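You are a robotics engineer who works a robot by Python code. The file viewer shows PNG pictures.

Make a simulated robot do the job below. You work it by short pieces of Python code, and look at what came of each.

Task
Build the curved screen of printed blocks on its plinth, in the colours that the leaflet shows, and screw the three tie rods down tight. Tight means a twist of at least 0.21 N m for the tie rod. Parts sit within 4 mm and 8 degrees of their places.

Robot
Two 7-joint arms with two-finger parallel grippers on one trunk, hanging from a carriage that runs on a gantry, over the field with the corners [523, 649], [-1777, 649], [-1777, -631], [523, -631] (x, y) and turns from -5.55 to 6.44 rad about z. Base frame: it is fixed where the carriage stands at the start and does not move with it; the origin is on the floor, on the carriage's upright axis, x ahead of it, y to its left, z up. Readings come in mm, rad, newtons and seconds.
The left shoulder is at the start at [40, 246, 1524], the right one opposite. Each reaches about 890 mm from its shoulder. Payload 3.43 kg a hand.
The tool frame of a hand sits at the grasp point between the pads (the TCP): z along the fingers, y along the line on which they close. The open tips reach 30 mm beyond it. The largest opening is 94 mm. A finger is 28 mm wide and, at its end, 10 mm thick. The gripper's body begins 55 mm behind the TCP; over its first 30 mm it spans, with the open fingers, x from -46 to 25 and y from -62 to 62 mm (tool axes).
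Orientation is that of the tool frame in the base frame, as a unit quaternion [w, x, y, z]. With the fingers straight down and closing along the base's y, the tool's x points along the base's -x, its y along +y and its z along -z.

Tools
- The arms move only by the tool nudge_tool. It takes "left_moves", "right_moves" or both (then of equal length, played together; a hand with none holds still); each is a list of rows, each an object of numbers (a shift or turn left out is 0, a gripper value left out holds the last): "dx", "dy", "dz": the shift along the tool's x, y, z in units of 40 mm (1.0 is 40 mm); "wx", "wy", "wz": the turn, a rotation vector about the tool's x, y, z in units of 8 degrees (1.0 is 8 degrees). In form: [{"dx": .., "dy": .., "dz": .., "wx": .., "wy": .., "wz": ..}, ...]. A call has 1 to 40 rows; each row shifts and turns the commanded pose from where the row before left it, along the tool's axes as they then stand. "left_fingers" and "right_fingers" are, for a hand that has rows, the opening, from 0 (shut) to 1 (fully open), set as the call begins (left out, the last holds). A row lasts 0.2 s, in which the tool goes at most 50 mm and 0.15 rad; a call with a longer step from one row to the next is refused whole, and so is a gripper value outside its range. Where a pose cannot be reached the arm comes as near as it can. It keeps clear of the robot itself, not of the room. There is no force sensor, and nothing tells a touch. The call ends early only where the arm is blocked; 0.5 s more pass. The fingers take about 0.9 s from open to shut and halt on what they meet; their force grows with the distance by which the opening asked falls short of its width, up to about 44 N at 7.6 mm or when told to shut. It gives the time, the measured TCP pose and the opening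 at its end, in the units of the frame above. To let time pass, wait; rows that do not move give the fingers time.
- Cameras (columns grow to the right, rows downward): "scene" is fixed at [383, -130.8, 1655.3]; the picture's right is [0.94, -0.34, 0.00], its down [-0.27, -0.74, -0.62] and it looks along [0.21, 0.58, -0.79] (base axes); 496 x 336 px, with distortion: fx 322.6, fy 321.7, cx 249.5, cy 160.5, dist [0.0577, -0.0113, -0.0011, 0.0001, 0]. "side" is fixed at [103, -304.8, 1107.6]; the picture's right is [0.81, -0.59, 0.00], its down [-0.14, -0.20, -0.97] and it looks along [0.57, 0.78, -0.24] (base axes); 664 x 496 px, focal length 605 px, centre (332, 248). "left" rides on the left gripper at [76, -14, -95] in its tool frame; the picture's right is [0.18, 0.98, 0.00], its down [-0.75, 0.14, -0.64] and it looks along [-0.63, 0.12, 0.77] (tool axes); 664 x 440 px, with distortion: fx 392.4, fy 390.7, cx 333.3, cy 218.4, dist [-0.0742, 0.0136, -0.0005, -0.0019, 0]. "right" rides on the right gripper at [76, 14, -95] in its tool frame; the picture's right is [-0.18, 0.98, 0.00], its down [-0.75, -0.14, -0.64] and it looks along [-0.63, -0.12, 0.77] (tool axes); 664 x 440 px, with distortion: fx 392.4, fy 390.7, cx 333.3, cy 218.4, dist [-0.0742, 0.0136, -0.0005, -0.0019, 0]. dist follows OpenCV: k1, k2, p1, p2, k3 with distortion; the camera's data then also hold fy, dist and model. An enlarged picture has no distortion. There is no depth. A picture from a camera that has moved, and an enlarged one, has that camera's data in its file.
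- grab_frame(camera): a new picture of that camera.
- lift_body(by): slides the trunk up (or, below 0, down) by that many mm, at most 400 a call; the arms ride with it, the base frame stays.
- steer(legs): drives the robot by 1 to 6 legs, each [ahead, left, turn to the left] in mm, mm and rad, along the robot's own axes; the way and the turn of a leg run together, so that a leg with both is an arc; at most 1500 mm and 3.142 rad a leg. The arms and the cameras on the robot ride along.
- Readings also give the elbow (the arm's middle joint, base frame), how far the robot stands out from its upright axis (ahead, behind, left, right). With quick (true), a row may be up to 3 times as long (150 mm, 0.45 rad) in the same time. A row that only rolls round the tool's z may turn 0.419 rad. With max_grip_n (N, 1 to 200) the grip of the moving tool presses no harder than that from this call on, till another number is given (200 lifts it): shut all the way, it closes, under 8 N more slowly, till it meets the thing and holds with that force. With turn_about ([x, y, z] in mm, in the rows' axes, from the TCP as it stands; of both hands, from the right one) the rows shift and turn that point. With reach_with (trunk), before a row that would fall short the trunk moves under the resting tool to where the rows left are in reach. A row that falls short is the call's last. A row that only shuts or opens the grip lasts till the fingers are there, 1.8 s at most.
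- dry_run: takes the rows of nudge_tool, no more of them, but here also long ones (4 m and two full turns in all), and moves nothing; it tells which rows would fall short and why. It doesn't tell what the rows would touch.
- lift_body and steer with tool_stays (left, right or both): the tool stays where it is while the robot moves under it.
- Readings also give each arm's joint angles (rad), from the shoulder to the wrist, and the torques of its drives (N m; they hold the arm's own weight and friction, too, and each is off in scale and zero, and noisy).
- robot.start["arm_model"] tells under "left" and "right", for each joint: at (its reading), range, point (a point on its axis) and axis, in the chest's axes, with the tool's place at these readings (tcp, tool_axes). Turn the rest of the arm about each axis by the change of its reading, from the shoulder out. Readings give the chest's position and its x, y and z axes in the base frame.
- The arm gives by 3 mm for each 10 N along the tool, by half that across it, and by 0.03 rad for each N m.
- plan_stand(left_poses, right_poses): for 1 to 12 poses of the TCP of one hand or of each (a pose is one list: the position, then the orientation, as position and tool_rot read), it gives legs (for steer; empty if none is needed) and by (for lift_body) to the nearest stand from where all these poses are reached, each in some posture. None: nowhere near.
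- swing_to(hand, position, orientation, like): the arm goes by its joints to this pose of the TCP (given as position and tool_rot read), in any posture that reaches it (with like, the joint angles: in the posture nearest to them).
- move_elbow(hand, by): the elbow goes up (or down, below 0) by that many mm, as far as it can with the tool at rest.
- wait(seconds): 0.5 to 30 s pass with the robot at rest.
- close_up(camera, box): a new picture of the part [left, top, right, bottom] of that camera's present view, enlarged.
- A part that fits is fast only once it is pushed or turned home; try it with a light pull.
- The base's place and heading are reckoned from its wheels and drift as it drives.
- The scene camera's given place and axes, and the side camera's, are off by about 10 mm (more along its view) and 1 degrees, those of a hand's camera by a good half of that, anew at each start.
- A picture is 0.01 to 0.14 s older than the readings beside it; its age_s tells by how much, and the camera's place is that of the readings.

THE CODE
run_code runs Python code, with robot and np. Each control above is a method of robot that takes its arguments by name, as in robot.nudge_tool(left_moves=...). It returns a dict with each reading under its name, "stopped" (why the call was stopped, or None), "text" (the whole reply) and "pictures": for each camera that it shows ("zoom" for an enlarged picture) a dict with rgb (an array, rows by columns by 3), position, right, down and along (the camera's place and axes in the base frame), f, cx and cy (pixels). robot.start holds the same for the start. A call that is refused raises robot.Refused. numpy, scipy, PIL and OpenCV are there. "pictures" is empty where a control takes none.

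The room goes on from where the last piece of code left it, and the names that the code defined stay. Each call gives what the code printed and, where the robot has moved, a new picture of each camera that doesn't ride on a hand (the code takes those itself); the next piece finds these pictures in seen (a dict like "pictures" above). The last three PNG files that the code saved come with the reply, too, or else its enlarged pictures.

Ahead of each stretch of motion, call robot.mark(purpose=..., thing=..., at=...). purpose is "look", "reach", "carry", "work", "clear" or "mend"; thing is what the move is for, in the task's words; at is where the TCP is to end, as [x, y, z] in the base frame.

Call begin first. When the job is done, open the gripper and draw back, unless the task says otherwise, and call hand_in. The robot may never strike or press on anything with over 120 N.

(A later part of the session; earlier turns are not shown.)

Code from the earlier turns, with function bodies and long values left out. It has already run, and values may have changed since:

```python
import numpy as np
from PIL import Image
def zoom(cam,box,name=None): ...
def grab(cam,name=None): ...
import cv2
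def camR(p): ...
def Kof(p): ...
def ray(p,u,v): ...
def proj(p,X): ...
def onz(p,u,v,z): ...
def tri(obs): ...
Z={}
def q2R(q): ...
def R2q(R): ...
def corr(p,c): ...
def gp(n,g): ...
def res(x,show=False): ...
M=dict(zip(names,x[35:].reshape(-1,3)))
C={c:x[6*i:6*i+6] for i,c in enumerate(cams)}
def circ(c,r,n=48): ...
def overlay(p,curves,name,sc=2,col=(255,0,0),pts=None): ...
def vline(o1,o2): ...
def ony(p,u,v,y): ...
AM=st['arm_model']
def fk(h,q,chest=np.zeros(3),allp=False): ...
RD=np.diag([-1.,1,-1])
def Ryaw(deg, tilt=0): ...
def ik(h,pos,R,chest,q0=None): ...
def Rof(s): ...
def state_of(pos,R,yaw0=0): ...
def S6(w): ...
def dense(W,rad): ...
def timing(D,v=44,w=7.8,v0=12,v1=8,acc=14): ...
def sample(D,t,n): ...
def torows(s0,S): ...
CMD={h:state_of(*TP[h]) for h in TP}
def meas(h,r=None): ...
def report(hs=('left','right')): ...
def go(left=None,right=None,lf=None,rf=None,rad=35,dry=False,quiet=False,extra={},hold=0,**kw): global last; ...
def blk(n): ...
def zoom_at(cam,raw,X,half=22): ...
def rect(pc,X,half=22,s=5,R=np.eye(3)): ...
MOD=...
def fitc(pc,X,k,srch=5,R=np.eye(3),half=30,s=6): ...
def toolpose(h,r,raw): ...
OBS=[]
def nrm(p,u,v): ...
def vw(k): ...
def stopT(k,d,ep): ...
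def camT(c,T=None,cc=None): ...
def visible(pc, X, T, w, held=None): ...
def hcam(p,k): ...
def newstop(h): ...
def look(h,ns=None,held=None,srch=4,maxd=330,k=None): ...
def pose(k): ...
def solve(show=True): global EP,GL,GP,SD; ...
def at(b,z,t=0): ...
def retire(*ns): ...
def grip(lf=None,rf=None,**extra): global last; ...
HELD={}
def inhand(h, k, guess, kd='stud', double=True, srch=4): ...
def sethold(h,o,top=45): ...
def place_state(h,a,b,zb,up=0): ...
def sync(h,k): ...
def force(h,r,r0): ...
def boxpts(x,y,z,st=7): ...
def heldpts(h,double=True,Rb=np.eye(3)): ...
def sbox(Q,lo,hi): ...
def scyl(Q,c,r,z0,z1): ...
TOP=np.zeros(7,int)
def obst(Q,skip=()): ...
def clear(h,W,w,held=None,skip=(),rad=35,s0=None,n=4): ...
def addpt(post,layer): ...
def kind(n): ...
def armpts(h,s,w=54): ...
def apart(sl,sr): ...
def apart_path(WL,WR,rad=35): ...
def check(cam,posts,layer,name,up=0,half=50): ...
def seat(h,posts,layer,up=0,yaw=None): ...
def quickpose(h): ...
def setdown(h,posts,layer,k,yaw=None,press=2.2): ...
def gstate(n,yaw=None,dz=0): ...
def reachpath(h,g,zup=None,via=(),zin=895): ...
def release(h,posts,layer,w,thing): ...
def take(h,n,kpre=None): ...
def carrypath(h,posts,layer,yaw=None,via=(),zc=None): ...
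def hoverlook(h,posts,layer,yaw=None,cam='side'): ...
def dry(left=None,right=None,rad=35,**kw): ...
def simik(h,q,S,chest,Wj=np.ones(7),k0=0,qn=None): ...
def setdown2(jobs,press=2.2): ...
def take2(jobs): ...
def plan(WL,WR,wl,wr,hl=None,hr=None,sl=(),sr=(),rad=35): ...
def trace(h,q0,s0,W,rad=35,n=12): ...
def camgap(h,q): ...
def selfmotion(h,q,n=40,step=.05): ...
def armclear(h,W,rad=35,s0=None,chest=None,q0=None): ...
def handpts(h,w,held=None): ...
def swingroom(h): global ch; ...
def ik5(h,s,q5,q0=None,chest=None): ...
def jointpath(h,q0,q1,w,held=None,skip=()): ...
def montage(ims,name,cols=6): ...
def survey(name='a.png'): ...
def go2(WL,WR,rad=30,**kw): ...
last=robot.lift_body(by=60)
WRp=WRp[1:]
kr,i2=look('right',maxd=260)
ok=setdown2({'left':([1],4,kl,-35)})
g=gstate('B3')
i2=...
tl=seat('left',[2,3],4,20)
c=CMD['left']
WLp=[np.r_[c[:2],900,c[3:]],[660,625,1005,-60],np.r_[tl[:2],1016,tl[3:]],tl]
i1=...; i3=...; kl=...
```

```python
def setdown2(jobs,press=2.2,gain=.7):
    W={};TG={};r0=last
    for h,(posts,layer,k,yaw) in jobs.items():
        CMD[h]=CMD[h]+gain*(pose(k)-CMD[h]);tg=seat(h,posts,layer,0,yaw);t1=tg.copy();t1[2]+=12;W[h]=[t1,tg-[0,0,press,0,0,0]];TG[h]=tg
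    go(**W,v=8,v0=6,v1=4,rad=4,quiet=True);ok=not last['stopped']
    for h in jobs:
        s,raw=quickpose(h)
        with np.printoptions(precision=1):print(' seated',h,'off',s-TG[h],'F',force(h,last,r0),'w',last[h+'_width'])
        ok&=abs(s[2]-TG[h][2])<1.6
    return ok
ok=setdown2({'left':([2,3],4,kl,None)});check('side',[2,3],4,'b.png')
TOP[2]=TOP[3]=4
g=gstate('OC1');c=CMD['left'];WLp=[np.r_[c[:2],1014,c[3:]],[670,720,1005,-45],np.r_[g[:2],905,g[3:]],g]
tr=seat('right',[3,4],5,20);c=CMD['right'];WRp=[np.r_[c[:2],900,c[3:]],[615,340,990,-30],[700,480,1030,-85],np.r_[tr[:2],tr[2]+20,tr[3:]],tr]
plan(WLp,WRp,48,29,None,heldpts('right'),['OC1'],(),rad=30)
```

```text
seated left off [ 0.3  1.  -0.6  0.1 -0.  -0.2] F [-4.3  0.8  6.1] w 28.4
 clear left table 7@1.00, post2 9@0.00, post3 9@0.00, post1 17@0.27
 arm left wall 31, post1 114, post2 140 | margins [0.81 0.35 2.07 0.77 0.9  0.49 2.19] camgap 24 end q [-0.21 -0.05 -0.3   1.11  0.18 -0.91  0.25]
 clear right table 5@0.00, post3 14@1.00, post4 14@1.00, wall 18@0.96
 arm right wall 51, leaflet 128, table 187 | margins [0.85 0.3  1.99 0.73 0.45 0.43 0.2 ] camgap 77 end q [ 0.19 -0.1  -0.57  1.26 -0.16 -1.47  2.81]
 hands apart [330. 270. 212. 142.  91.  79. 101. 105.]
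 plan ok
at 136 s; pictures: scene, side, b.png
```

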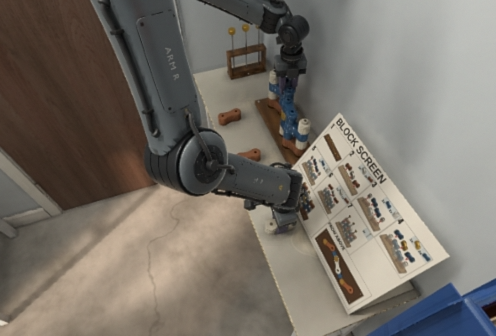

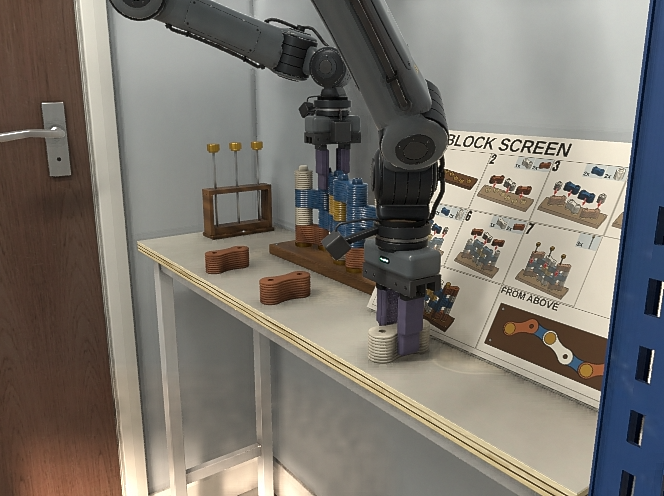

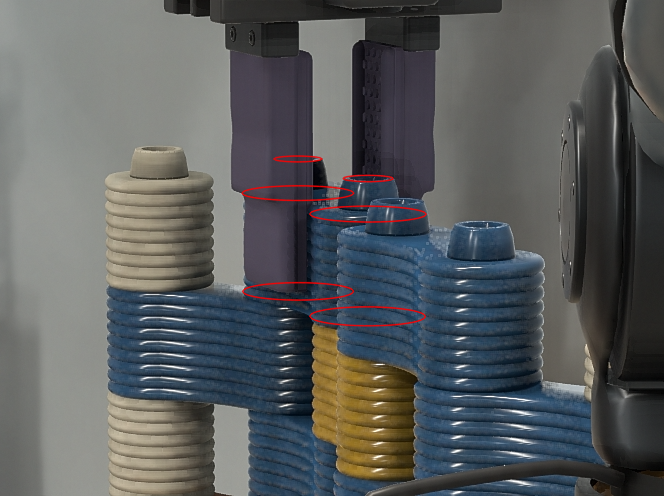

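```python
release('left',[2,3],4,48,'blue block of the fourth layer')
robot.mark(purpose='carry',thing='white cap block, posts 3 and 4 (left hand reaches for an orange cap)',at=list(seat('right',[3,4],5)[:3]))
go2(WLp,WRp,hold=1)
kl,i2=look('left',maxd=260);kr,i1=hoverlook('right',[3,4],5);print(pose(kl)-gstate('OC1'))
o,i3=inhand('right',kr,(HELD['right']['c']-[0,0,36],RD),'cap');montage(i1+i2+i3,'c.png')
```

```text
left at [ 788.9   618.4   953.1  -102.02   -0.09   -0.07] err [ 1.66 -0.62  0.29  0.28 -0.09 -0.07] w 48.2 tq [14.13 -4.32  1.69  9.03 -0.1   0.07 -0.06]
  t 136.7 chest [348.2, 559.7, 1591.8] stopped None
20 rows
  left at [598.2  694.7  819.4    5.96  -0.36   0.21] err [ 0.28  1.42  1.2   0.06 -0.36  0.21] w 48.2 tq [ 2.81 -3.06 -0.15  7.07 -0.16 -0.03 -0.1 ]
  right at [ 768.6   571.4  1011.6  -118.15    0.31   -0.08] err [-0.4   1.91  1.61  0.27  0.31 -0.08] w 28.5 tq [11.79 -7.93  0.1   9.99  0.   -0.14  0.02]
  t 141.3 chest [348.1, 559.8, 1591.9] stopped None
  posture left [-0.21, -0.06, -0.28, 1.1, 0.18, -0.91, 0.22] off the prediction by 0.03
  posture right [0.18, -0.12, -0.59, 1.26, 0.04, -1.48, 2.63] off the prediction by 0.20
L_77 OC1a[0.1 0. ] OC1b[ 0.5 -0.1]
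R_78 
chi2 160.8 obs 196 levels [781.18 809.49  54.05]
 hover off [-0.3  1.2  1.5  0.4  0.3 -0.1]
[ 0.32  0.9   1.35  0.29 -0.36  0.17]
 in hand right [26.23  0.08  0.49] [-27.62   0.07   0.49]
at 141 s; pictures: scene, side, a.png, b.png, c.png
```

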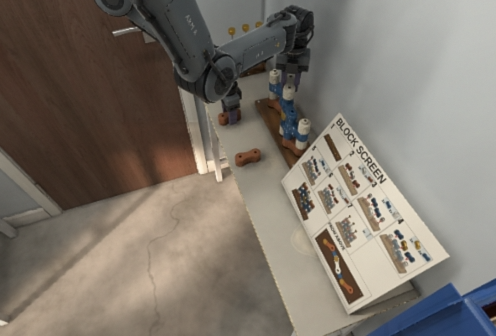

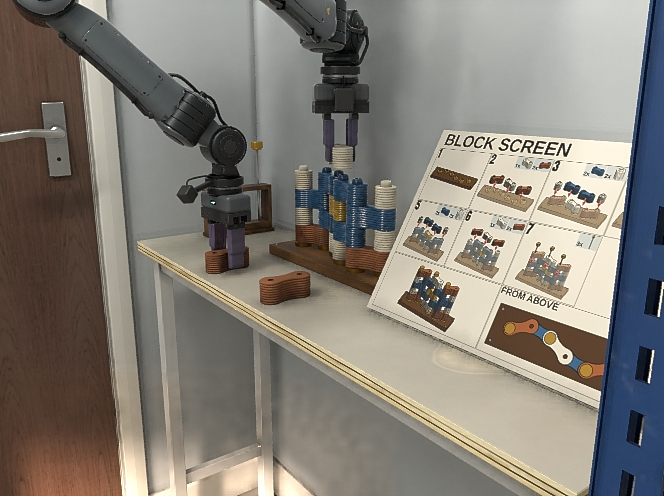

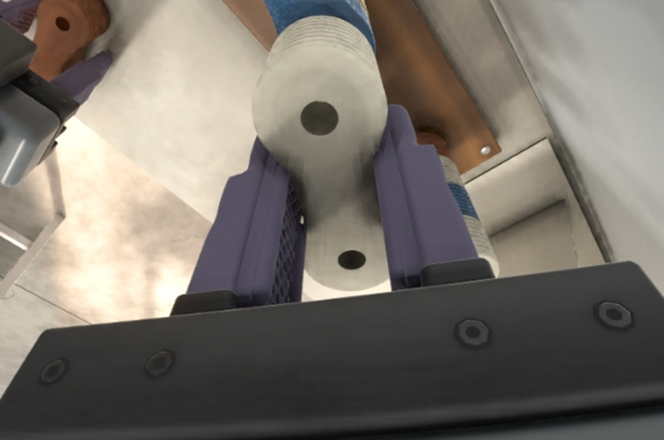

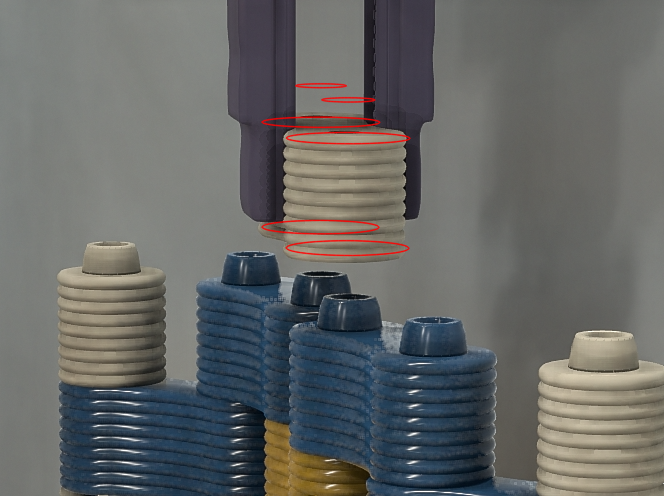

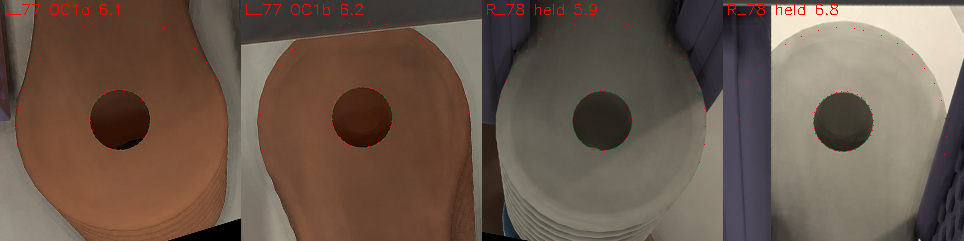

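```python
ok=setdown2({'right':([3,4],5,kr,None)},gain=.9)
take2({'left':('OC1',kl)});check('side',[3,4],5,'b.png')
TOP[3]=TOP[4]=5
g=gstate('OC2');c=CMD['right'];WRp=[np.r_[c[:2],1042,c[3:]],[660,480,1030,-55],np.r_[g[:2],910,g[3:]],g]
tl=seat('left',[1,2],5,20);c=CMD['left'];WLp=[np.r_[c[:2],900,c[3:]],[640,740,1010,-25],np.r_[tl[:2],tl[2]+24,tl[3:]],tl]
plan(WLp,WRp,29,50,heldpts('left'),None,(),['OC2'],rad=30)
```

```text
seated right off [ 1.   0.5  0.2 -0.2  0.1 -0.1] F [-5.  -3.  10.3] w 28.5
  left at [597.6  693.1  821.4    5.84  -0.13   0.22] err [-0.32 -0.18  3.2  -0.05 -0.13  0.22] w 24.3 tq [ 3.16 -3.2   0.1   5.23 -0.28  0.4  -0.07]
  t 143.6 chest [348.2, 559.8, 1592.0] stopped None
 in hand left [28.1  -0.2   2.74] [-25.65  -0.25   2.74]
 held left {'c': array([ 1.1 , -0.22, 38.74]), 'ang': np.float64(0.05305654517649295)}
 clear left table 5@0.00, post1 14@1.00, post2 14@1.00, post3 18@0.95
 arm left wall 35, post1 116, post3 141 | margins [0.79 0.35 2.2  0.68 1.15 0.43 2.45] camgap 20 end q [ 0.1  -0.01 -0.3   1.42 -0.31 -1.51 -0.55]
 clear right table 7@1.00, post3 9@0.00, post4 10@0.00, wall 18@0.00
 arm right wall 48, post5 89, post4 99 | margins [0.98 0.28 1.44 0.77 0.82 0.41 0.39] camgap 71 end q [ 0.17  0.21 -1.13  1.   -0.37 -0.85  1.4 ]
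 hands apart [ 97.  73.  65.  90. 124. 127. 145. 149.]
 plan ok
at 144 s; pictures: scene, side, a.png, c.png, b.png
```

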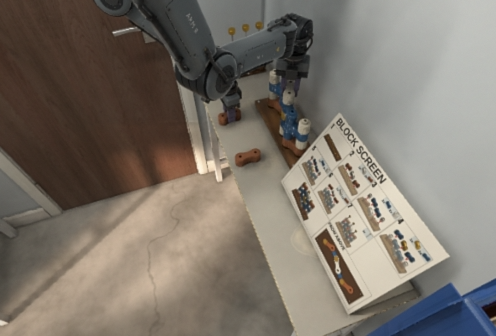

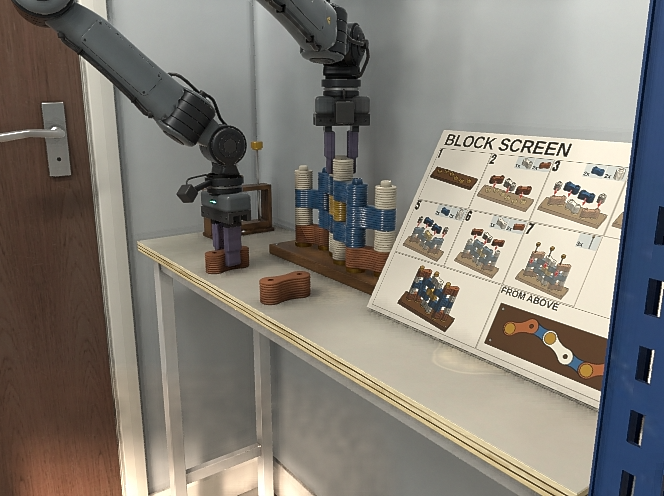

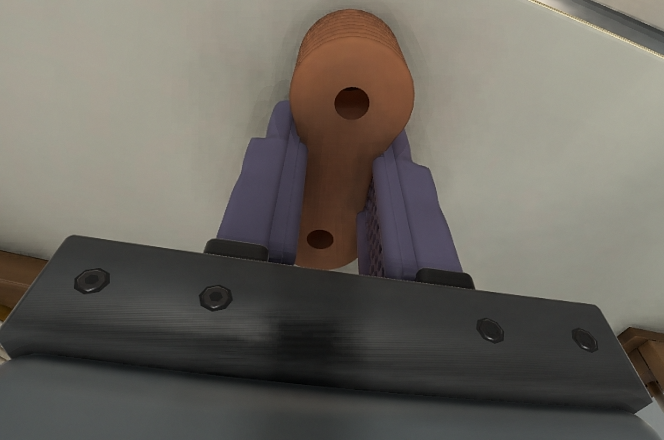

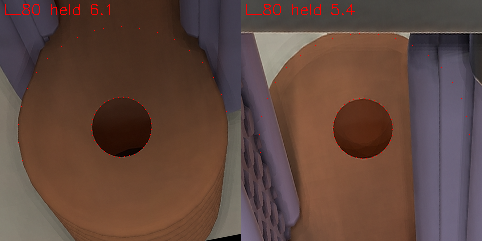

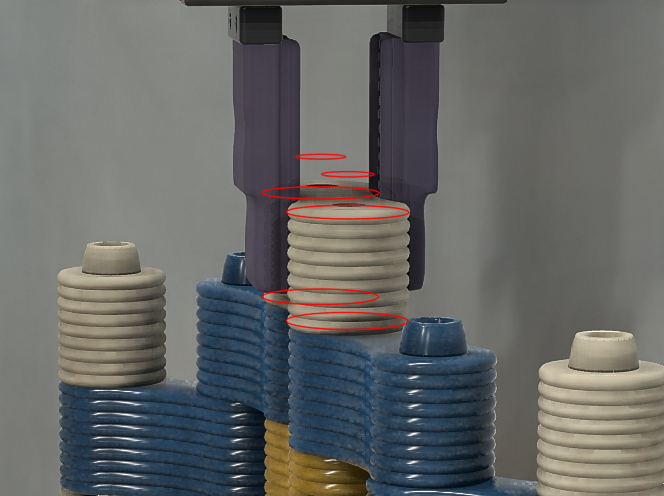

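```python
HELD['left'].update(zg=820.7);HELD['left']['c'][0]=.7;CMD['left'][2]=819.4
tl=seat('left',[1,2],5,20);WLp[-2:]=[np.r_[tl[:2],tl[2]+24,tl[3:]],tl];WRp[-1]=gstate('OC2',dz=-1.5)
release('right',[3,4],5,50,'white cap block')
robot.mark(purpose='carry',thing='orange cap block, posts 1 and 2 (right hand reaches for the last cap)',at=list(seat('left',[1,2],5)[:3]))
go2(WLp,WRp,hold=1)
kr,i2=look('right',maxd=260);kl,i1=hoverlook('left',[1,2],5);print(pose(kr)-gstate('OC2'))
o,i3=inhand('left',kl,(HELD['left']['c']-[0,0,36],RD),'cap');montage(i1+i2+i3,'c.png')
```

```text
right at [ 770.6   568.7   988.1  -118.66    0.12   -0.2 ] err [ 1.59 -0.79  0.32 -0.23  0.12 -0.2 ] w 49.7 tq [11.92 -8.26 -0.2   9.04  0.1  -0.1   0.04]
  t 144.6 chest [348.2, 559.8, 1591.9] stopped None
21 rows
  left at [ 781.6   668.3  1013.5   -65.76   -0.32   -0.07] err [-0.81 -1.24  0.49  0.35 -0.32 -0.07] w 24.2 tq [11.55 -3.71  0.98 10.16 -0.08 -0.09 -0.01]
  right at [596.1  488.9  817.    -0.34   0.11  -0.11] err [-1.49  0.8   0.32 -0.44  0.11 -0.11] w 49.7 tq [ 7.42 -3.4   1.55  6.08  0.11  0.   -0.01]
  t 149.4 chest [348.2, 559.7, 1591.4] stopped None
  posture left [0.1, -0.0, -0.31, 1.42, -0.31, -1.51, -0.53] off the prediction by 0.02
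  posture right [0.17, 0.2, -1.13, 0.98, -0.35, -0.83, 1.4] off the prediction by 0.01
R_81 OC2a[-0.5 -0.1] OC2b[-0.  -0.1]
L_82 
chi2 162.2 obs 198 levels [781.19 809.5   54.06]
 hover off [-0.2 -1.3  0.4  0.4 -0.3 -0.1]
[-1.21  0.78 -1.65 -0.42  0.14 -0.1 ]
 in hand left [27.7  -0.17  3.51] [-26.4   -0.12   3.51]
at 149 s; pictures: scene, side, a.png, b.png, c.png
```

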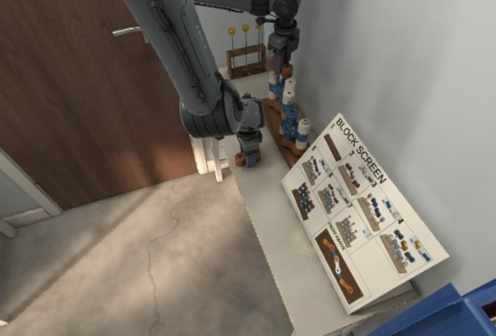

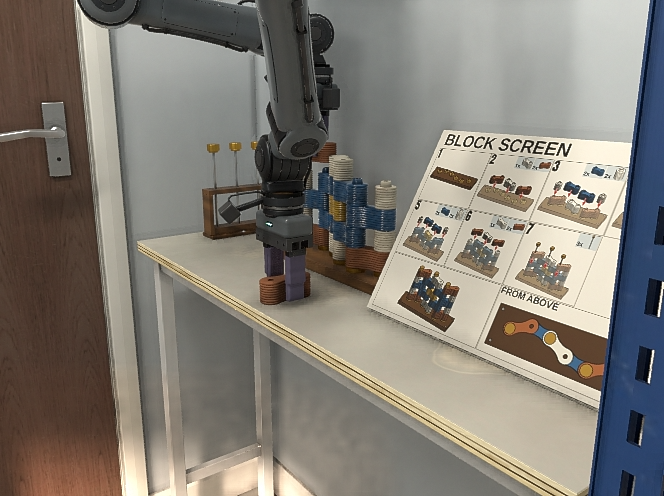

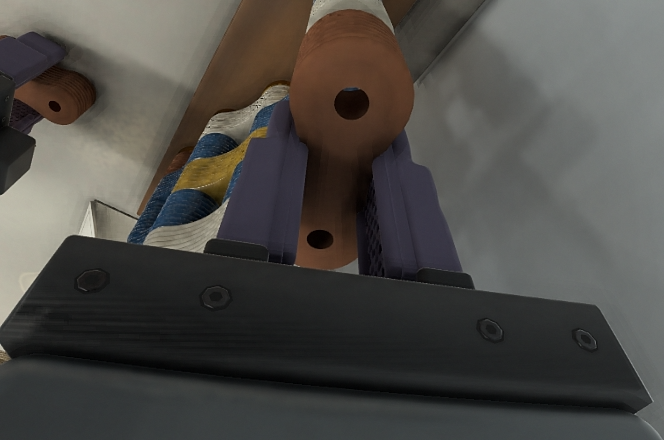

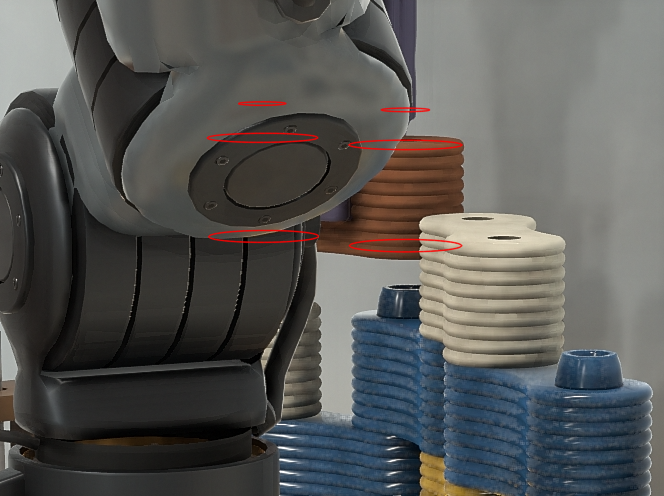

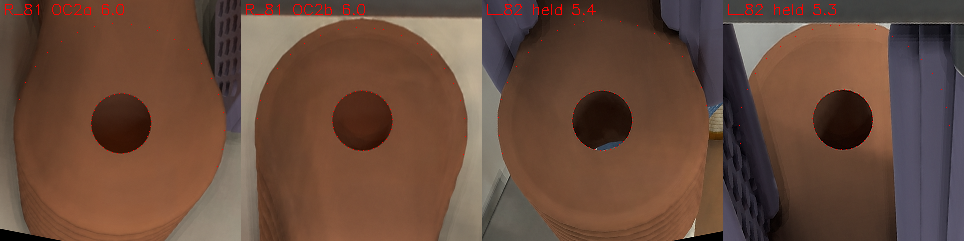

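```python
ok=setdown2({'left':([1,2],5,kl,None)})
take2({'right':('OC2',kr)});check('side',[1,2],5,'b.png')
p=zoom('side',[178,135,290,245]);pc=corr(p,C['side']);PK=pc;print(M['K1'],M['K2'],M['K3'],M['H1'],M['H2'],M['H3'])
overlay(pc,[circ(M[n]+[0,0,d],r) for n in('K1','K2','K3') for d,r in((0,13),(-14,13),(-19,10),(-60,3),(-180,3))],'a.png')
```

```text
seated left off [ 0.7  0.1  0.1 -0.1 -0.   0.2] F [-3.8 -0.2  8.2] w 24.2
  right at [596.2  489.   816.7   -0.     0.11  -0.11] err [-1.39  0.9   0.02 -0.09  0.11 -0.11] w 28.8 tq [ 6.92 -2.65  1.76  6.31  0.06 -0.02  0.04]
  t 151.3 chest [348.2, 559.8, 1591.4] stopped None
 in hand right [25.8  -0.05 -0.72] [-28.75  -0.1   -0.72]
 held right {'c': array([-1.32, -0.08, 35.28]), 'ang': np.float64(0.05282176019236057)}
[697.36 942.01 990.96] [754.62 947.64 990.42] [807.78 944.47 990.64] [698.55 942.81 892.24] [753.73 943.61 892.27] [808.74 943.61 892.01]
at 151 s; pictures: scene, side, c.png, b.png, a.png
```

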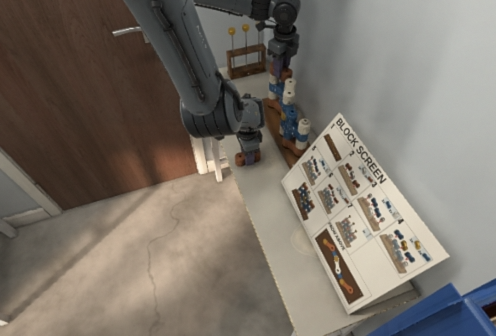

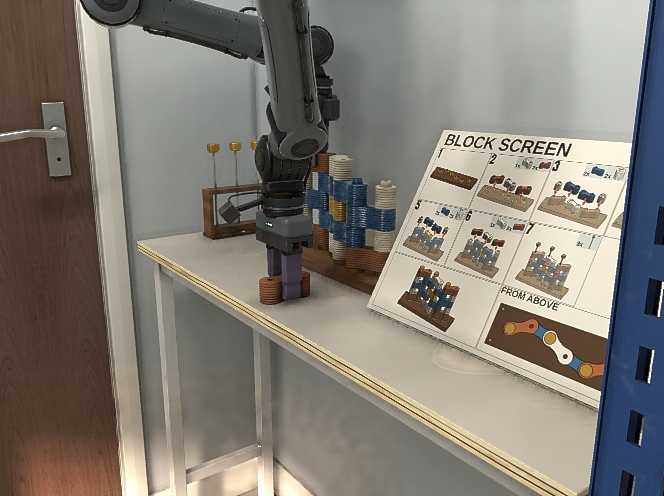

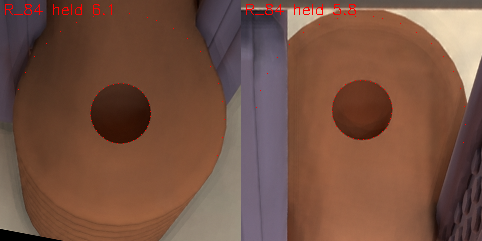

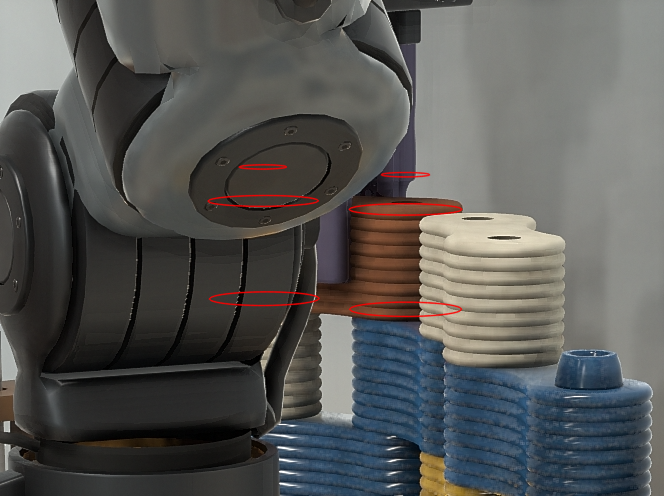

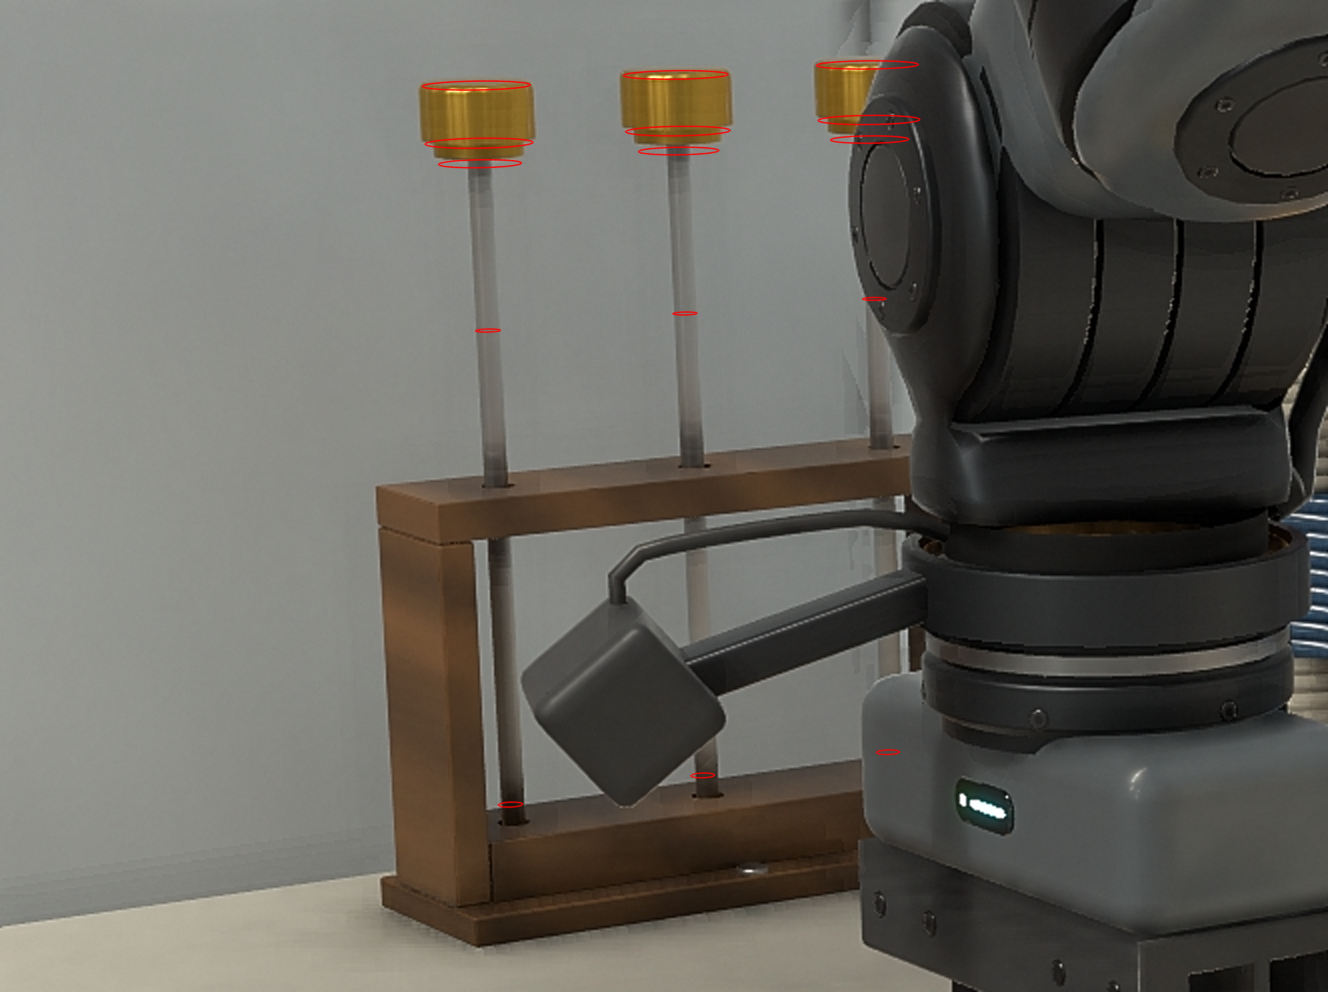

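```python
TOP[1]=TOP[2]=5
tr=seat('right',[5,6],5,20);c=CMD['right'];WRp=[np.r_[c[:2],900,c[3:]],[630,475,1010,-35],np.r_[tr[:2],tr[2]+22,tr[3:]],tr]
c=CMD['left'];k1=M['K1'];WLp=[np.r_[c[:2],1048,c[3:]],[735,790,1052,5],[k1[0],k1[1]-15,1050,85],[k1[0],k1[1],1036,90]]
plan(WLp,WRp,42,29,None,heldpts('right'),['K1'],(),rad=30)
```

```text
clear left post2 6@0.00, post1 7@0.04, K2 20@1.00, wall 30@0.00
 arm left wall 35, far 56, post2 157 | margins [0.98 0.38 2.27 0.71 0.81 0.36 2.34] camgap 13 end q [-0.13 -0.01  0.25  1.72  0.66 -1.6   0.66]
 clear right table 5@0.00, post6 14@1.00, post5 14@1.00, post4 19@0.95
 arm right wall 63, post5 92, post4 102 | margins [0.98 0.4  1.44 0.79 0.76 0.45 1.03] camgap 71 end q [ 0.06  0.02 -0.34  1.46 -0.49 -1.5   1.97]
 hands apart [159. 177. 191. 200. 183. 191. 226. 256.]
 plan ok
at 151 s; pictures: scene, side
```

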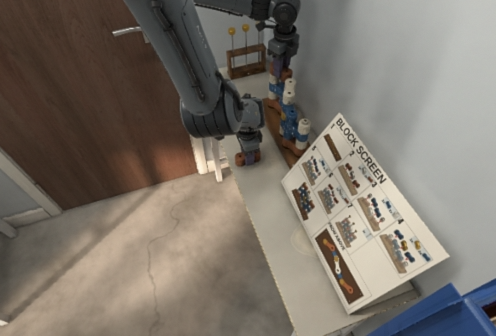

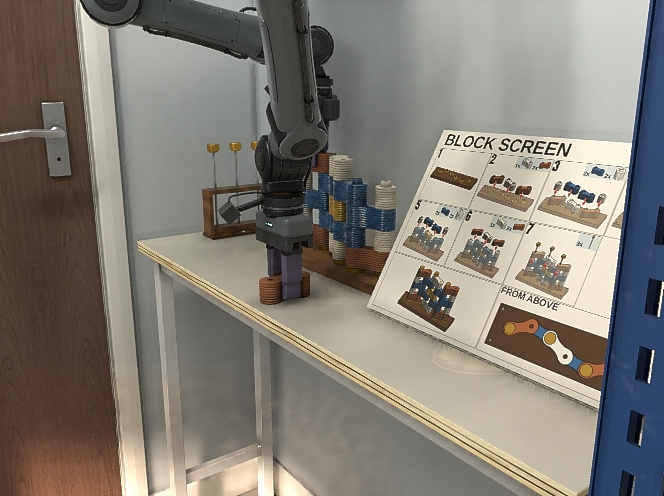

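```python
release('left',[1,2],5,43,'orange cap block')
robot.mark(purpose='carry',thing='last orange cap block, posts 5 and 6 (left hand reaches for a tie rod)',at=list(seat('right',[5,6],5)[:3]))
go2(WLp,WRp,hold=1)
kl=newstop('left');kr,i1=hoverlook('right',[5,6],5)
o,i3=inhand('right',kr,(HELD['right']['c']-[0,0,36],RD),'cap')
ims=[]
for n in('K1','K2','K3'):
    p=zoom_at('left',Z[kl],M[n],30)
    if p is not None:
        im=rect(hcam(p,kl),M[n],24,6).copy();cv2.circle(im,(144,144),84,(255,0,0));ims.append(im)
montage(ims,'c.png');Image.fromarray(Z[kl]['rgb']).save('a.png');print(pose(kl))
```

```text
left at [782.7  670.2  989.7  -66.17   0.23  -0.28] err [ 0.28  0.67 -1.11 -0.07  0.23 -0.28] w 43.4 tq [11.33 -2.84  0.93  9.5  -0.11  0.06  0.  ]
  t 152.5 chest [348.3, 559.8, 1591.3] stopped None
24 rows
  left at [ 697.9   942.5  1034.5    89.68    0.08    0.24] err [ 0.54  0.49 -1.5  -0.32  0.08  0.24] w 43.4 tq [ 6.85  2.01  0.8   9.15 -0.2   0.09 -0.08]
  right at [ 757.    467.8  1008.5   -66.01   -0.29    0.19] err [ 1.75 -0.85 -0.28 -0.17 -0.29  0.19] w 28.8 tq [10.54 -3.8   0.29  9.64  0.08 -0.15  0.03]
  t 157.8 chest [348.1, 559.8, 1591.2] stopped None
  posture left [-0.13, -0.02, 0.26, 1.71, 0.65, -1.59, 0.65] off the prediction by 0.01
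  posture right [0.05, 0.01, -0.34, 1.46, -0.44, -1.5, 1.93] off the prediction by 0.04
R_86 
chi2 162.2 obs 198 levels [781.19 809.5   54.06]
 hover off [ 1.9 -1.2 -1.3 -0.  -0.3  0.1]
 in hand right [25.83 -0.07 -0.72] [-28.72  -0.12  -0.72]
[ 698.44  942.62 1034.45   89.62    0.05    0.21]
at 158 s; pictures: scene, side, b.png, c.png, a.png
```

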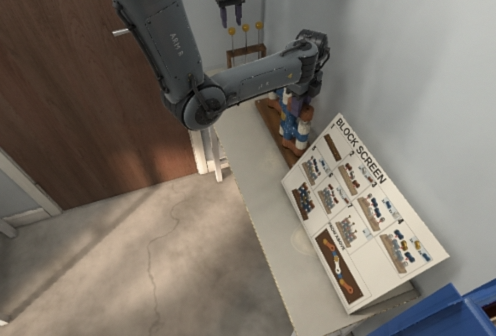

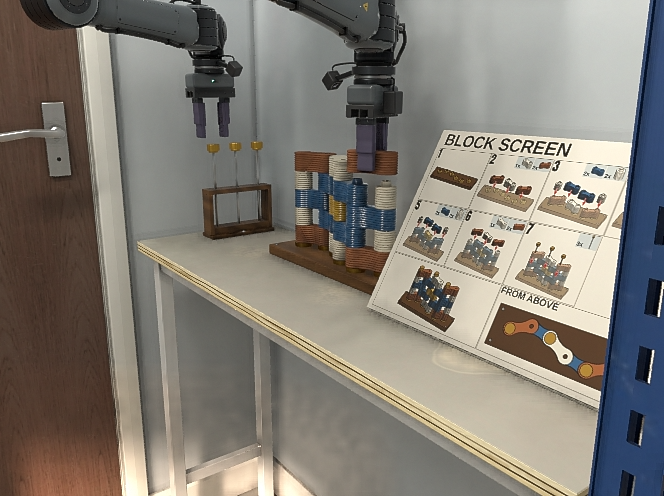

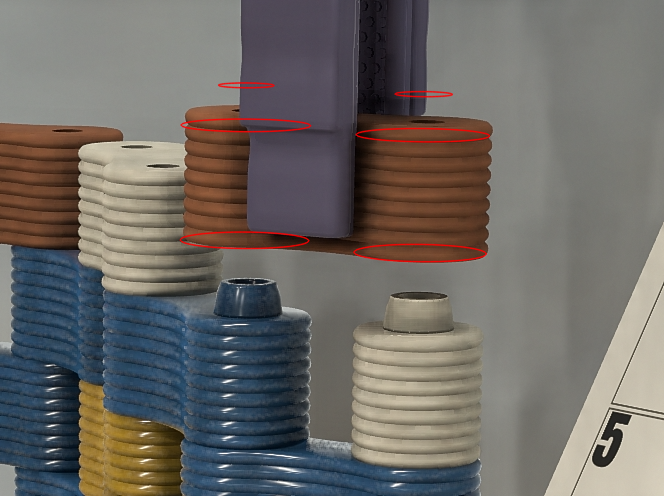

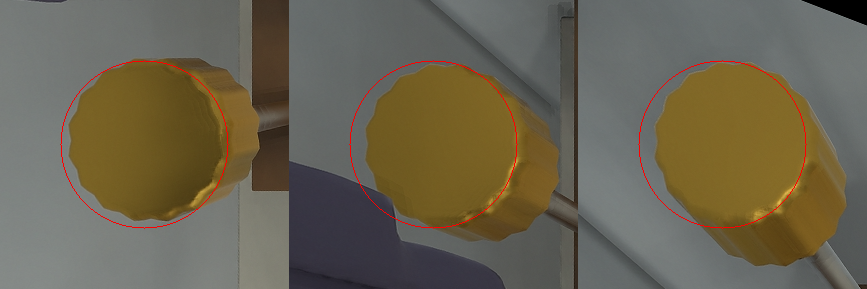

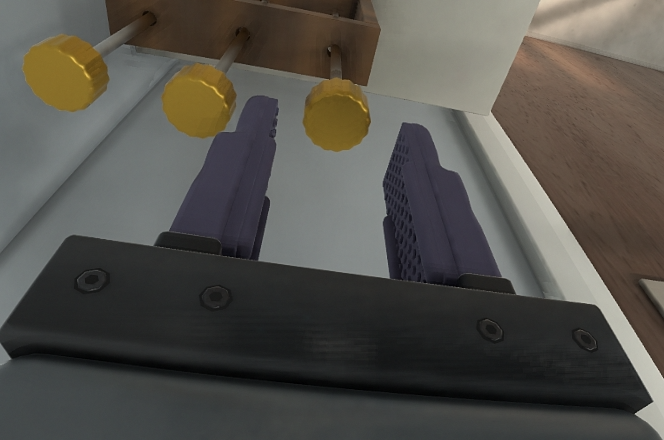

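```python
ok=setdown2({'right':([5,6],5,kr,None)},gain=.55);check('side',[5,6],5,'b.png')
MOD['knob']=[(13.1,0,1,1),(12.8,0,-1,.4)]
ims=[]
for n in('K1','K2','K3'):
    pc=hcam(zoom_at('left',Z[kl],M[n],30),kl);Xf,q,v=fitc(pc,M[n],'knob',4);ims.append(v);c=camR(pc)@(Xf-pc['position']);OBS.append((kl,n,c[:2]/c[2],.4/c[2]));print(n,Xf-M[n],q)
solve(False);print(M['K1'],M['K2'],M['K3'],SD['K1']);montage(ims,'c.png')
```

```text
seated right off [ 0.7  0.3 -1.2 -0.1  0.2 -0.2] F [-4.8 -0.1  9.1] w 28.8
K1 [ 0.65 -0.3   0.  ] 4.285641524492453
K2 [ 0.05 -1.6   0.  ] 3.729444994438216
K3 [ 0.4 -1.6  0. ] 4.1103570976148776
chi2 163.9 obs 201 levels [781.19 809.5   54.05]
[697.71 942.   990.92] [754.3  946.17 990.75] [807.55 942.92 991.09] [0.46 0.71 1.12]
at 159 s; pictures: scene, side, b.png, c.png
```

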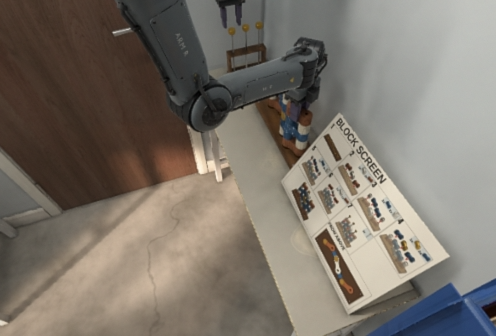

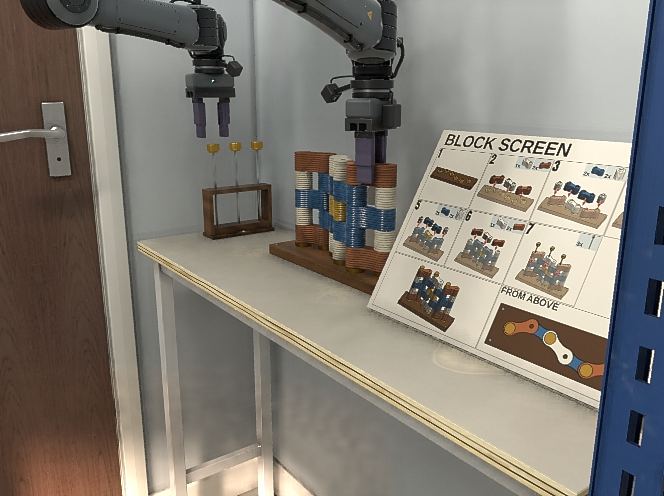

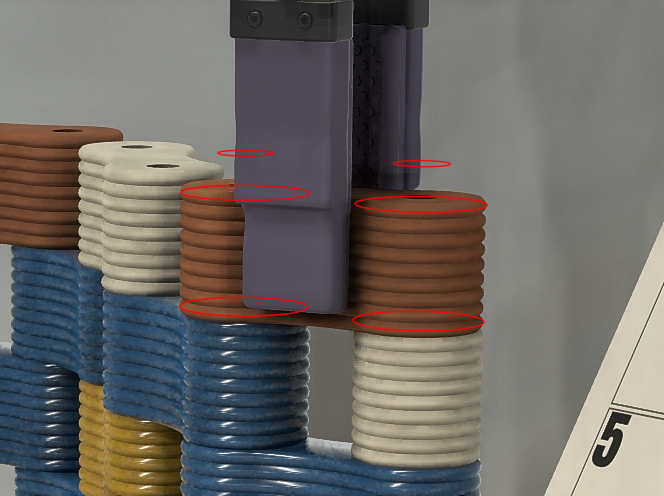

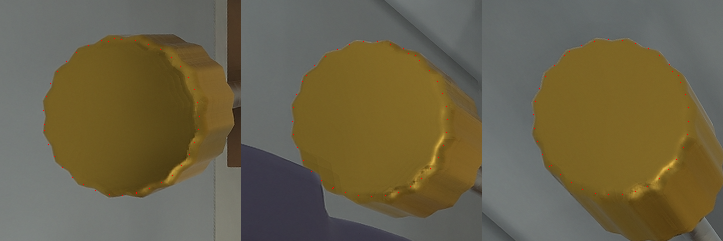

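```python
TOP[5]=TOP[6]=5
for chest in([348,560,1591],[348,560,1624],[348,460,1624]):
    chest=np.array(chest,float);dy=chest[1]-560;dz=chest[2]-1591;print(chest)
    k1=M['K1'];s0=np.r_[k1[:2],1008,90,0,0];armclear('left',[s0]);q=armclear.q
    s1=np.r_[k1[0],k1[1]+dy,1008+dz,90,0,0];P5=M['P5']
    armclear('left',[np.r_[s1[:2],1225,90],np.r_[P5[:2],1225,110]],s0=s1,chest=chest,q0=q);q=armclear.q
    armclear('left',[np.r_[P5[:2],1030,110]],s0=np.r_[P5[:2],1225,110,0,0],chest=chest,q0=q);q=armclear.q
    armclear('left',[np.r_[P5[:2],1028,-110]],s0=np.r_[P5[:2],1030,110,0,0],chest=chest,q0=q)
```

```text
[ 348.  560. 1591.]
 arm left far 56, wall 120, K1 156 | margins [1.03 0.33 2.24 0.8  0.81 0.42 2.34] camgap 20 end q [-0.09 -0.08  0.32  1.62  0.62 -1.5   0.62]
 arm left far 56, wall 73, K1 165 | margins [ 0.98  0.3   1.64  0.31  0.77 -0.16  0.67] camgap 1 end q [ 0.39 -0.1  -0.93  1.68  0.55 -2.07  2.33]
  posture risk
 arm left wall 73, leaflet 176, post5 178 | margins [ 1.34  0.18  1.64  0.83  0.91 -0.05  0.67] camgap 62 end q [ 0.18 -0.22 -0.75  1.22  0.5  -1.5   2.2 ]
  posture risk
 arm left wall 43, leaflet 174, post5 176 | margins [1.34 0.18 1.69 0.98 0.28 0.5  0.84] camgap 28 end q [ 0.52 -0.1  -0.87  1.01 -1.19 -1.22  0.07]
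  posture risk
[ 348.  560. 1624.]
 arm left far 56, wall 120, K1 156 | margins [1.03 0.33 2.24 0.8  0.81 0.42 2.34] camgap 20 end q [-0.09 -0.08  0.32  1.62  0.62 -1.5   0.62]
 arm left far 56, wall 73, K1 197 | margins [ 0.98  0.3   1.63  0.37  0.77 -0.06  0.72] camgap 1 end q [ 0.36 -0.1  -0.94  1.62  0.6  -1.99  2.28]
  posture risk
 arm left wall 73, leaflet 176, post5 178 | margins [1.33 0.13 1.63 0.89 0.87 0.03 0.72] camgap 65 end q [ 0.18 -0.27 -0.69  1.09  0.49 -1.38  2.16]
  posture risk
 arm left wall 45, leaflet 174, post5 176 | margins [1.33 0.14 1.49 0.86 0.39 0.6  0.87] camgap 37 end q [ 0.6  -0.09 -1.08  0.89 -1.07 -1.01  0.09]
  posture risk
[ 348.  460. 1624.]
 arm left far 56, wall 120, K1 156 | margins [1.03 0.33 2.24 0.8  0.81 0.42 2.34] camgap 20 end q [-0.09 -0.08  0.32  1.62  0.62 -1.5   0.62]
 arm left wall 73, far 156, K1 210 | margins [ 0.98  0.34  1.75  0.38  0.78 -0.06  0.84] camgap 2 end q [ 0.27  0.1  -0.81  1.85  0.6  -2.04  2.16]
  posture risk
 arm left wall 73, leaflet 176, post5 178 | margins [ 1.22  0.28  1.75  0.67  0.85 -0.02  0.85] camgap 58 end q [ 0.07 -0.12 -0.56  1.34  0.54 -1.44  1.96]
  posture risk
 arm left wall 55, leaflet 174, post5 176 | margins [1.22 0.29 1.79 1.14 0.32 0.55 1.08] camgap 29 end q [ 0.4   0.11 -0.78  1.19 -1.15 -1.19 -0.09]
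at 159 s; pictures: none, as the robot has not moved
```

```python
rg=np.array(AM['left']['range'])
def mg(s,q5,chest):
    q,e=ik5('left',S6(s),q5,[0.2,0,-.4,1.4,q5,-1.7,1.],np.array(chest,float));return q,e
for x0,y0 in[(300,500),(270,480),(250,480),(230,480),(250,440),(250,520)]:
    o='%d %d |'%(x0,y0)
    for i in(5,3,1):
        q,e=mg(np.r_[M['P%d'%i][:2],1220,100],.4,[x0,y0,1624]);o+=' hi%d q6 %.2f q2 %.2f e%.0f'%(i,q[5],q[1],e)
    o+='\n        '
    for zc in(1624,1540):
        q,e=mg(np.r_[M['P5'][:2],1023,0],-.3,[x0,y0,zc]);o+=' lo5@%d q4 %.2f q2 %.2f cg %.0f'%(zc,q[3],q[1],camgap('left',q))
        q,e=mg(np.r_[M['K3'][:2],1008,90],.4,[x0,y0,zc]);o+=' K3 q4 %.2f e%.0f'%(q[3],e)
    print(o)
```

```text
300 500 | hi5 q6 -1.95 q2 -0.08 e0 hi3 q6 -1.96 q2 0.01 e0 hi1 q6 -1.99 q2 0.11 e0
         lo5@1624 q4 1.08 q2 -0.11 cg 35 K3 q4 0.82 e0 lo5@1540 q4 1.37 q2 -0.14 cg 18 K3 q4 1.18 e0
270 480 | hi5 q6 -1.93 q2 -0.09 e0 hi3 q6 -1.94 q2 -0.01 e0 hi1 q6 -1.97 q2 0.09 e0
         lo5@1624 q4 0.99 q2 -0.12 cg 35 K3 q4 0.47 e0 lo5@1540 q4 1.30 q2 -0.14 cg 19 K3 q4 0.99 e0
250 480 | hi5 q6 -1.91 q2 -0.12 e0 hi3 q6 -1.91 q2 -0.03 e0 hi1 q6 -1.95 q2 0.07 e0
         lo5@1624 q4 0.89 q2 -0.14 cg 36 K3 q4 0.18 e5 lo5@1540 q4 1.22 q2 -0.16 cg 20 K3 q4 0.86 e0
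230 480 | hi5 q6 -1.88 q2 -0.15 e0 hi3 q6 -1.88 q2 -0.05 e0 hi1 q6 -1.92 q2 0.06 e0
         lo5@1624 q4 0.76 q2 -0.16 cg 39 K3 q4 0.18 e17 lo5@1540 q4 1.13 q2 -0.17 cg 21 K3 q4 0.71 e0
250 440 | hi5 q6 -1.93 q2 -0.06 e0 hi3 q6 -1.92 q2 0.01 e0 hi1 q6 -1.95 q2 0.10 e0
         lo5@1624 q4 0.99 q2 -0.09 cg 33 K3 q4 0.18 e15 lo5@1540 q4 1.30 q2 -0.12 cg 18 K3 q4 0.73 e0
250 520 | hi5 q6 -1.88 q2 -0.18 e0 hi3 q6 -1.90 q2 -0.08 e0 hi1 q6 -1.94 q2 0.04 e0
         lo5@1624 q4 0.75 q2 -0.21 cg 41 K3 q4 0.40 e0 lo5@1540 q4 1.12 q2 -0.20 cg 23 K3 q4 0.96 e0
at 159 s; pictures: none, as the robot has not moved
```

```python
def simseq(q,s0,W,chest,rad=30,n=40):
    D=dense([s0]+list(W),rad);S=np.vstack([s0,sample(D,timing(D),n)]);Q=simik('left',q,S,np.array(chest,float))
    E=np.array([fk('left',x,np.array(chest,float),True)[2] for x in Q])
    return Q[-1],'q2 %.2f q4 %.2f q5 %.2f/%.2f q6 %.2f q7 %.2f cg %.0f elbowy %.0f w5x %.0f'%(Q[:,1].min(),Q[:,3].min(),Q[:,4].min(),Q[:,4].max(),Q[:,5].min(),np.abs(Q[:,6]).max(),min(camgap('left',x) for x in Q[::2]),E[:,3,1].max(),E[:,4,0].max())
for x0,y0 in[(275,480),(255,470),(240,460)]:
    chest=np.array([x0,y0,1624.]);print(chest);c=CMD['left'].copy();d=chest-last['chest position']
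    q,t=simseq(last['left_joint angles'],c+np.r_[d,0,0,0],[c],chest);s=c
    for K,i in(('K1',5),('K2',3),('K3',1)):
        k=M[K];Pp=M['P%d'%i];cz=chest-[0,0,70] if K=='K3' else chest
        if K=='K3':s=s-[0,0,70,0,0,0]
        q,t=simseq(q,s,[np.r_[k[:2],1040,90],np.r_[k[:2],1008,90]],cz);print('  to',K,t)
        s=np.r_[k[:2],1008+(70 if K=='K3' else 0),90,0,0]
        q,t=simseq(q,s,[np.r_[k[:2],1150,90],np.r_[Pp[0],Pp[1]+60,1222,95],np.r_[Pp[:2],1220,100]],chest);print('  carry',t)
        q,t=simseq(q,np.r_[Pp[:2],1220,100,0,0],[np.r_[Pp[:2],1030,100]],chest)
        q,t=simseq(q,np.r_[Pp[:2],1030,100,0,0],[np.r_[Pp[:2],1026,-100]],chest);print('  turn',t)
        q,t=simseq(q,np.r_[Pp[:2],1026,-100,0,0],[np.r_[Pp[:2],1026,0]],chest);s=np.r_[Pp[:2],1050,0,0,0]
```

```text
[ 275.  480. 1624.]
  to K1 q2 0.02 q4 1.17 q5 0.47/0.52 q6 -1.45 q7 0.58 cg 27 elbowy 752 w5x 656
  carry q2 -0.04 q4 1.19 q5 0.48/0.73 q6 -2.00 q7 1.79 cg 4 elbowy 793 w5x 674
  turn q2 -0.27 q4 0.85 q5 -0.95/0.55 q6 -1.39 q7 1.65 cg 32 elbowy 698 w5x 745
  to K2 q2 -0.11 q4 0.83 q5 -0.27/0.02 q6 -1.43 q7 1.09 cg 32 elbowy 797 w5x 689
  carry q2 -0.04 q4 0.86 q5 0.02/0.27 q6 -1.89 q7 1.85 cg 28 elbowy 796 w5x 708
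  turn q2 -0.13 q4 0.70 q5 -0.98/0.19 q6 -1.32 q7 1.79 cg 44 elbowy 744 w5x 782
  to K3 q2 0.03 q4 0.74 q5 -0.60/-0.26 q6 -1.41 q7 1.43 cg 46 elbowy 823 w5x 738
  carry q2 -0.05 q4 0.76 q5 -0.32/-0.17 q6 -1.84 q7 1.92 cg 50 elbowy 822 w5x 733
  turn q2 0.02 q4 0.75 q5 -0.97/-0.14 q6 -1.27 q7 1.93 cg 57 elbowy 807 w5x 771
[ 255.  470. 1624.]
  to K1 q2 0.05 q4 1.07 q5 0.45/0.50 q6 -1.43 q7 0.60 cg 28 elbowy 752 w5x 655
  carry q2 -0.05 q4 1.10 q5 0.46/0.76 q6 -1.99 q7 1.72 cg 5 elbowy 786 w5x 673
  turn q2 -0.29 q4 0.76 q5 -0.92/0.55 q6 -1.37 q7 1.61 cg 32 elbowy 685 w5x 741
  to K2 q2 -0.12 q4 0.66 q5 -0.26/0.03 q6 -1.41 q7 1.07 cg 33 elbowy 801 w5x 691
  carry q2 -0.04 q4 0.69 q5 0.03/0.31 q6 -1.87 q7 1.78 cg 28 elbowy 799 w5x 707
  turn q2 -0.15 q4 0.56 q5 -0.94/0.21 q6 -1.29 q7 1.74 cg 45 elbowy 723 w5x 776
  to K3 q2 0.02 q4 0.53 q5 -0.57/-0.20 q6 -1.36 q7 1.39 cg 46 elbowy 823 w5x 737
  carry q2 -0.03 q4 0.56 q5 -0.29/-0.13 q6 -1.82 q7 1.88 cg 50 elbowy 822 w5x 736
  turn q2 0.01 q4 0.60 q5 -0.95/-0.11 q6 -1.25 q7 1.87 cg 57 elbowy 781 w5x 766
[ 240.  460. 1624.]
  to K1 q2 0.08 q4 0.98 q5 0.43/0.48 q6 -1.41 q7 0.61 cg 29 elbowy 751 w5x 655
  carry q2 -0.06 q4 1.01 q5 0.44/0.78 q6 -1.98 q7 1.66 cg 6 elbowy 778 w5x 673
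  turn q2 -0.30 q4 0.70 q5 -0.90/0.55 q6 -1.35 q7 1.57 cg 33 elbowy 673 w5x 738
  to K2 q2 -0.12 q4 0.45 q5 -0.26/0.04 q6 -1.39 q7 1.06 cg 33 elbowy 806 w5x 694
  carry q2 -0.04 q4 0.51 q5 0.04/0.34 q6 -1.85 q7 1.73 cg 29 elbowy 803 w5x 707
  turn q2 -0.15 q4 0.43 q5 -0.89/0.22 q6 -1.26 q7 1.70 cg 46 elbowy 707 w5x 771
  to K3 q2 0.02 q4 0.12 q5 -0.55/-0.00 q6 -1.32 q7 1.35 cg 47 elbowy 823 w5x 746
  carry q2 0.02 q4 0.38 q5 -0.03/0.20 q6 -1.81 q7 1.63 cg 38 elbowy 813 w5x 739
  turn q2 -0.04 q4 0.51 q5 -0.90/0.12 q6 -1.23 q7 1.60 cg 48 elbowy 763 w5x 754
at 159 s; pictures: none, as the robot has not moved
```

```python
c=CMD['right'];WRp=[np.r_[c[:2],1042,c[3:]],[660,430,1035,-50],[610,250,970,-15]]
if plan(None,WRp,0,50,rad=30):
    release('right',[5,6],5,50,'last orange cap block')
    go2(None,WRp)
    survey('a.png')
    robot.mark(purpose='reach',thing='first tie rod',at=list(np.r_[M['K1'][:2],1008]))
    last=robot.steer(legs=[[-73,-105,0]],tool_stays='left');print(last['text'])
```

```text
clear right post5 9@0.00, post6 10@0.00, post4 35@0.00, wall 57@0.00
 arm right wall 63, leaflet 131, post6 143 | margins [0.79 0.39 2.2  0.68 0.46 0.4  1.01] camgap 61 end q [-0.37  0.35  0.05  1.71 -1.   -1.16  1.3 ]
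 hands apart [256. 268. 297. 329. 372. 370. 359. 350.]
 plan ok
  right at [755.   470.3  987.2  -66.01   0.07  -0.32] err [-0.25  1.65  0.62 -0.17  0.07 -0.32] w 49.6 tq [10.87 -3.22  0.65  8.89  0.11 -0.04  0.  ]
  t 159.6 chest [348.2, 559.7, 1591.4] stopped None
11 rows
  right at [608.9  251.1  969.2  -15.29   0.13   0.1 ] err [-1.1   1.1  -0.8  -0.29  0.13  0.1 ] w 49.6 tq [ 2.8   4.88  3.31  8.01 -0.05 -0.18  0.1 ]
  t 162.3 chest [348.2, 559.8, 1591.9] stopped None
  posture right [-0.37, 0.36, 0.04, 1.72, -0.98, -1.15, 1.31] off the prediction by 0.02
clock: 165.7
left_position: [697.9, 943.4, 1034.7]
left_tool_rot: [0.001, -0.705, 0.709, -0.001]
left_width: 43.4
left_joint angles: [0.195, 0.082, 0.483, 1.335, 0.522, -1.538, 0.552]
left_joint torques: [12.32, 6.49, 0.32, 9.17, -0.07, -0.04, -0.06]
left_elbow: [408.9, 745.1, 1266.7]
right_position: [536.3, 145.0, 970.2]
right_tool_rot: [0.001, 0.133, 0.991, -0.002]
right_width: 49.6
right_joint angles: [-0.375, 0.356, 0.037, 1.717, -0.977, -1.155, 1.307]
right_joint torques: [2.74, 4.92, 3.15, 7.4, 0.04, -0.14, 0.04]
right_elbow: [232.2, 91.0, 1286.8]
trunk travel left (down, up): [-743.0, 38.0]
robot x, y, heading: [277.2, 453.9, 0.001]
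stands out: [477.0, 110.0, 540.0, 434.0]
chest position: [276.3, 455.3, 1590.1]
chest axes: [[1.0, 0.004, 0.0001], [-0.004, 1.0, 0.0001], [-0.0001, -0.0001, 1.0]]
at 166 s; pictures: scene, side, a.png
```

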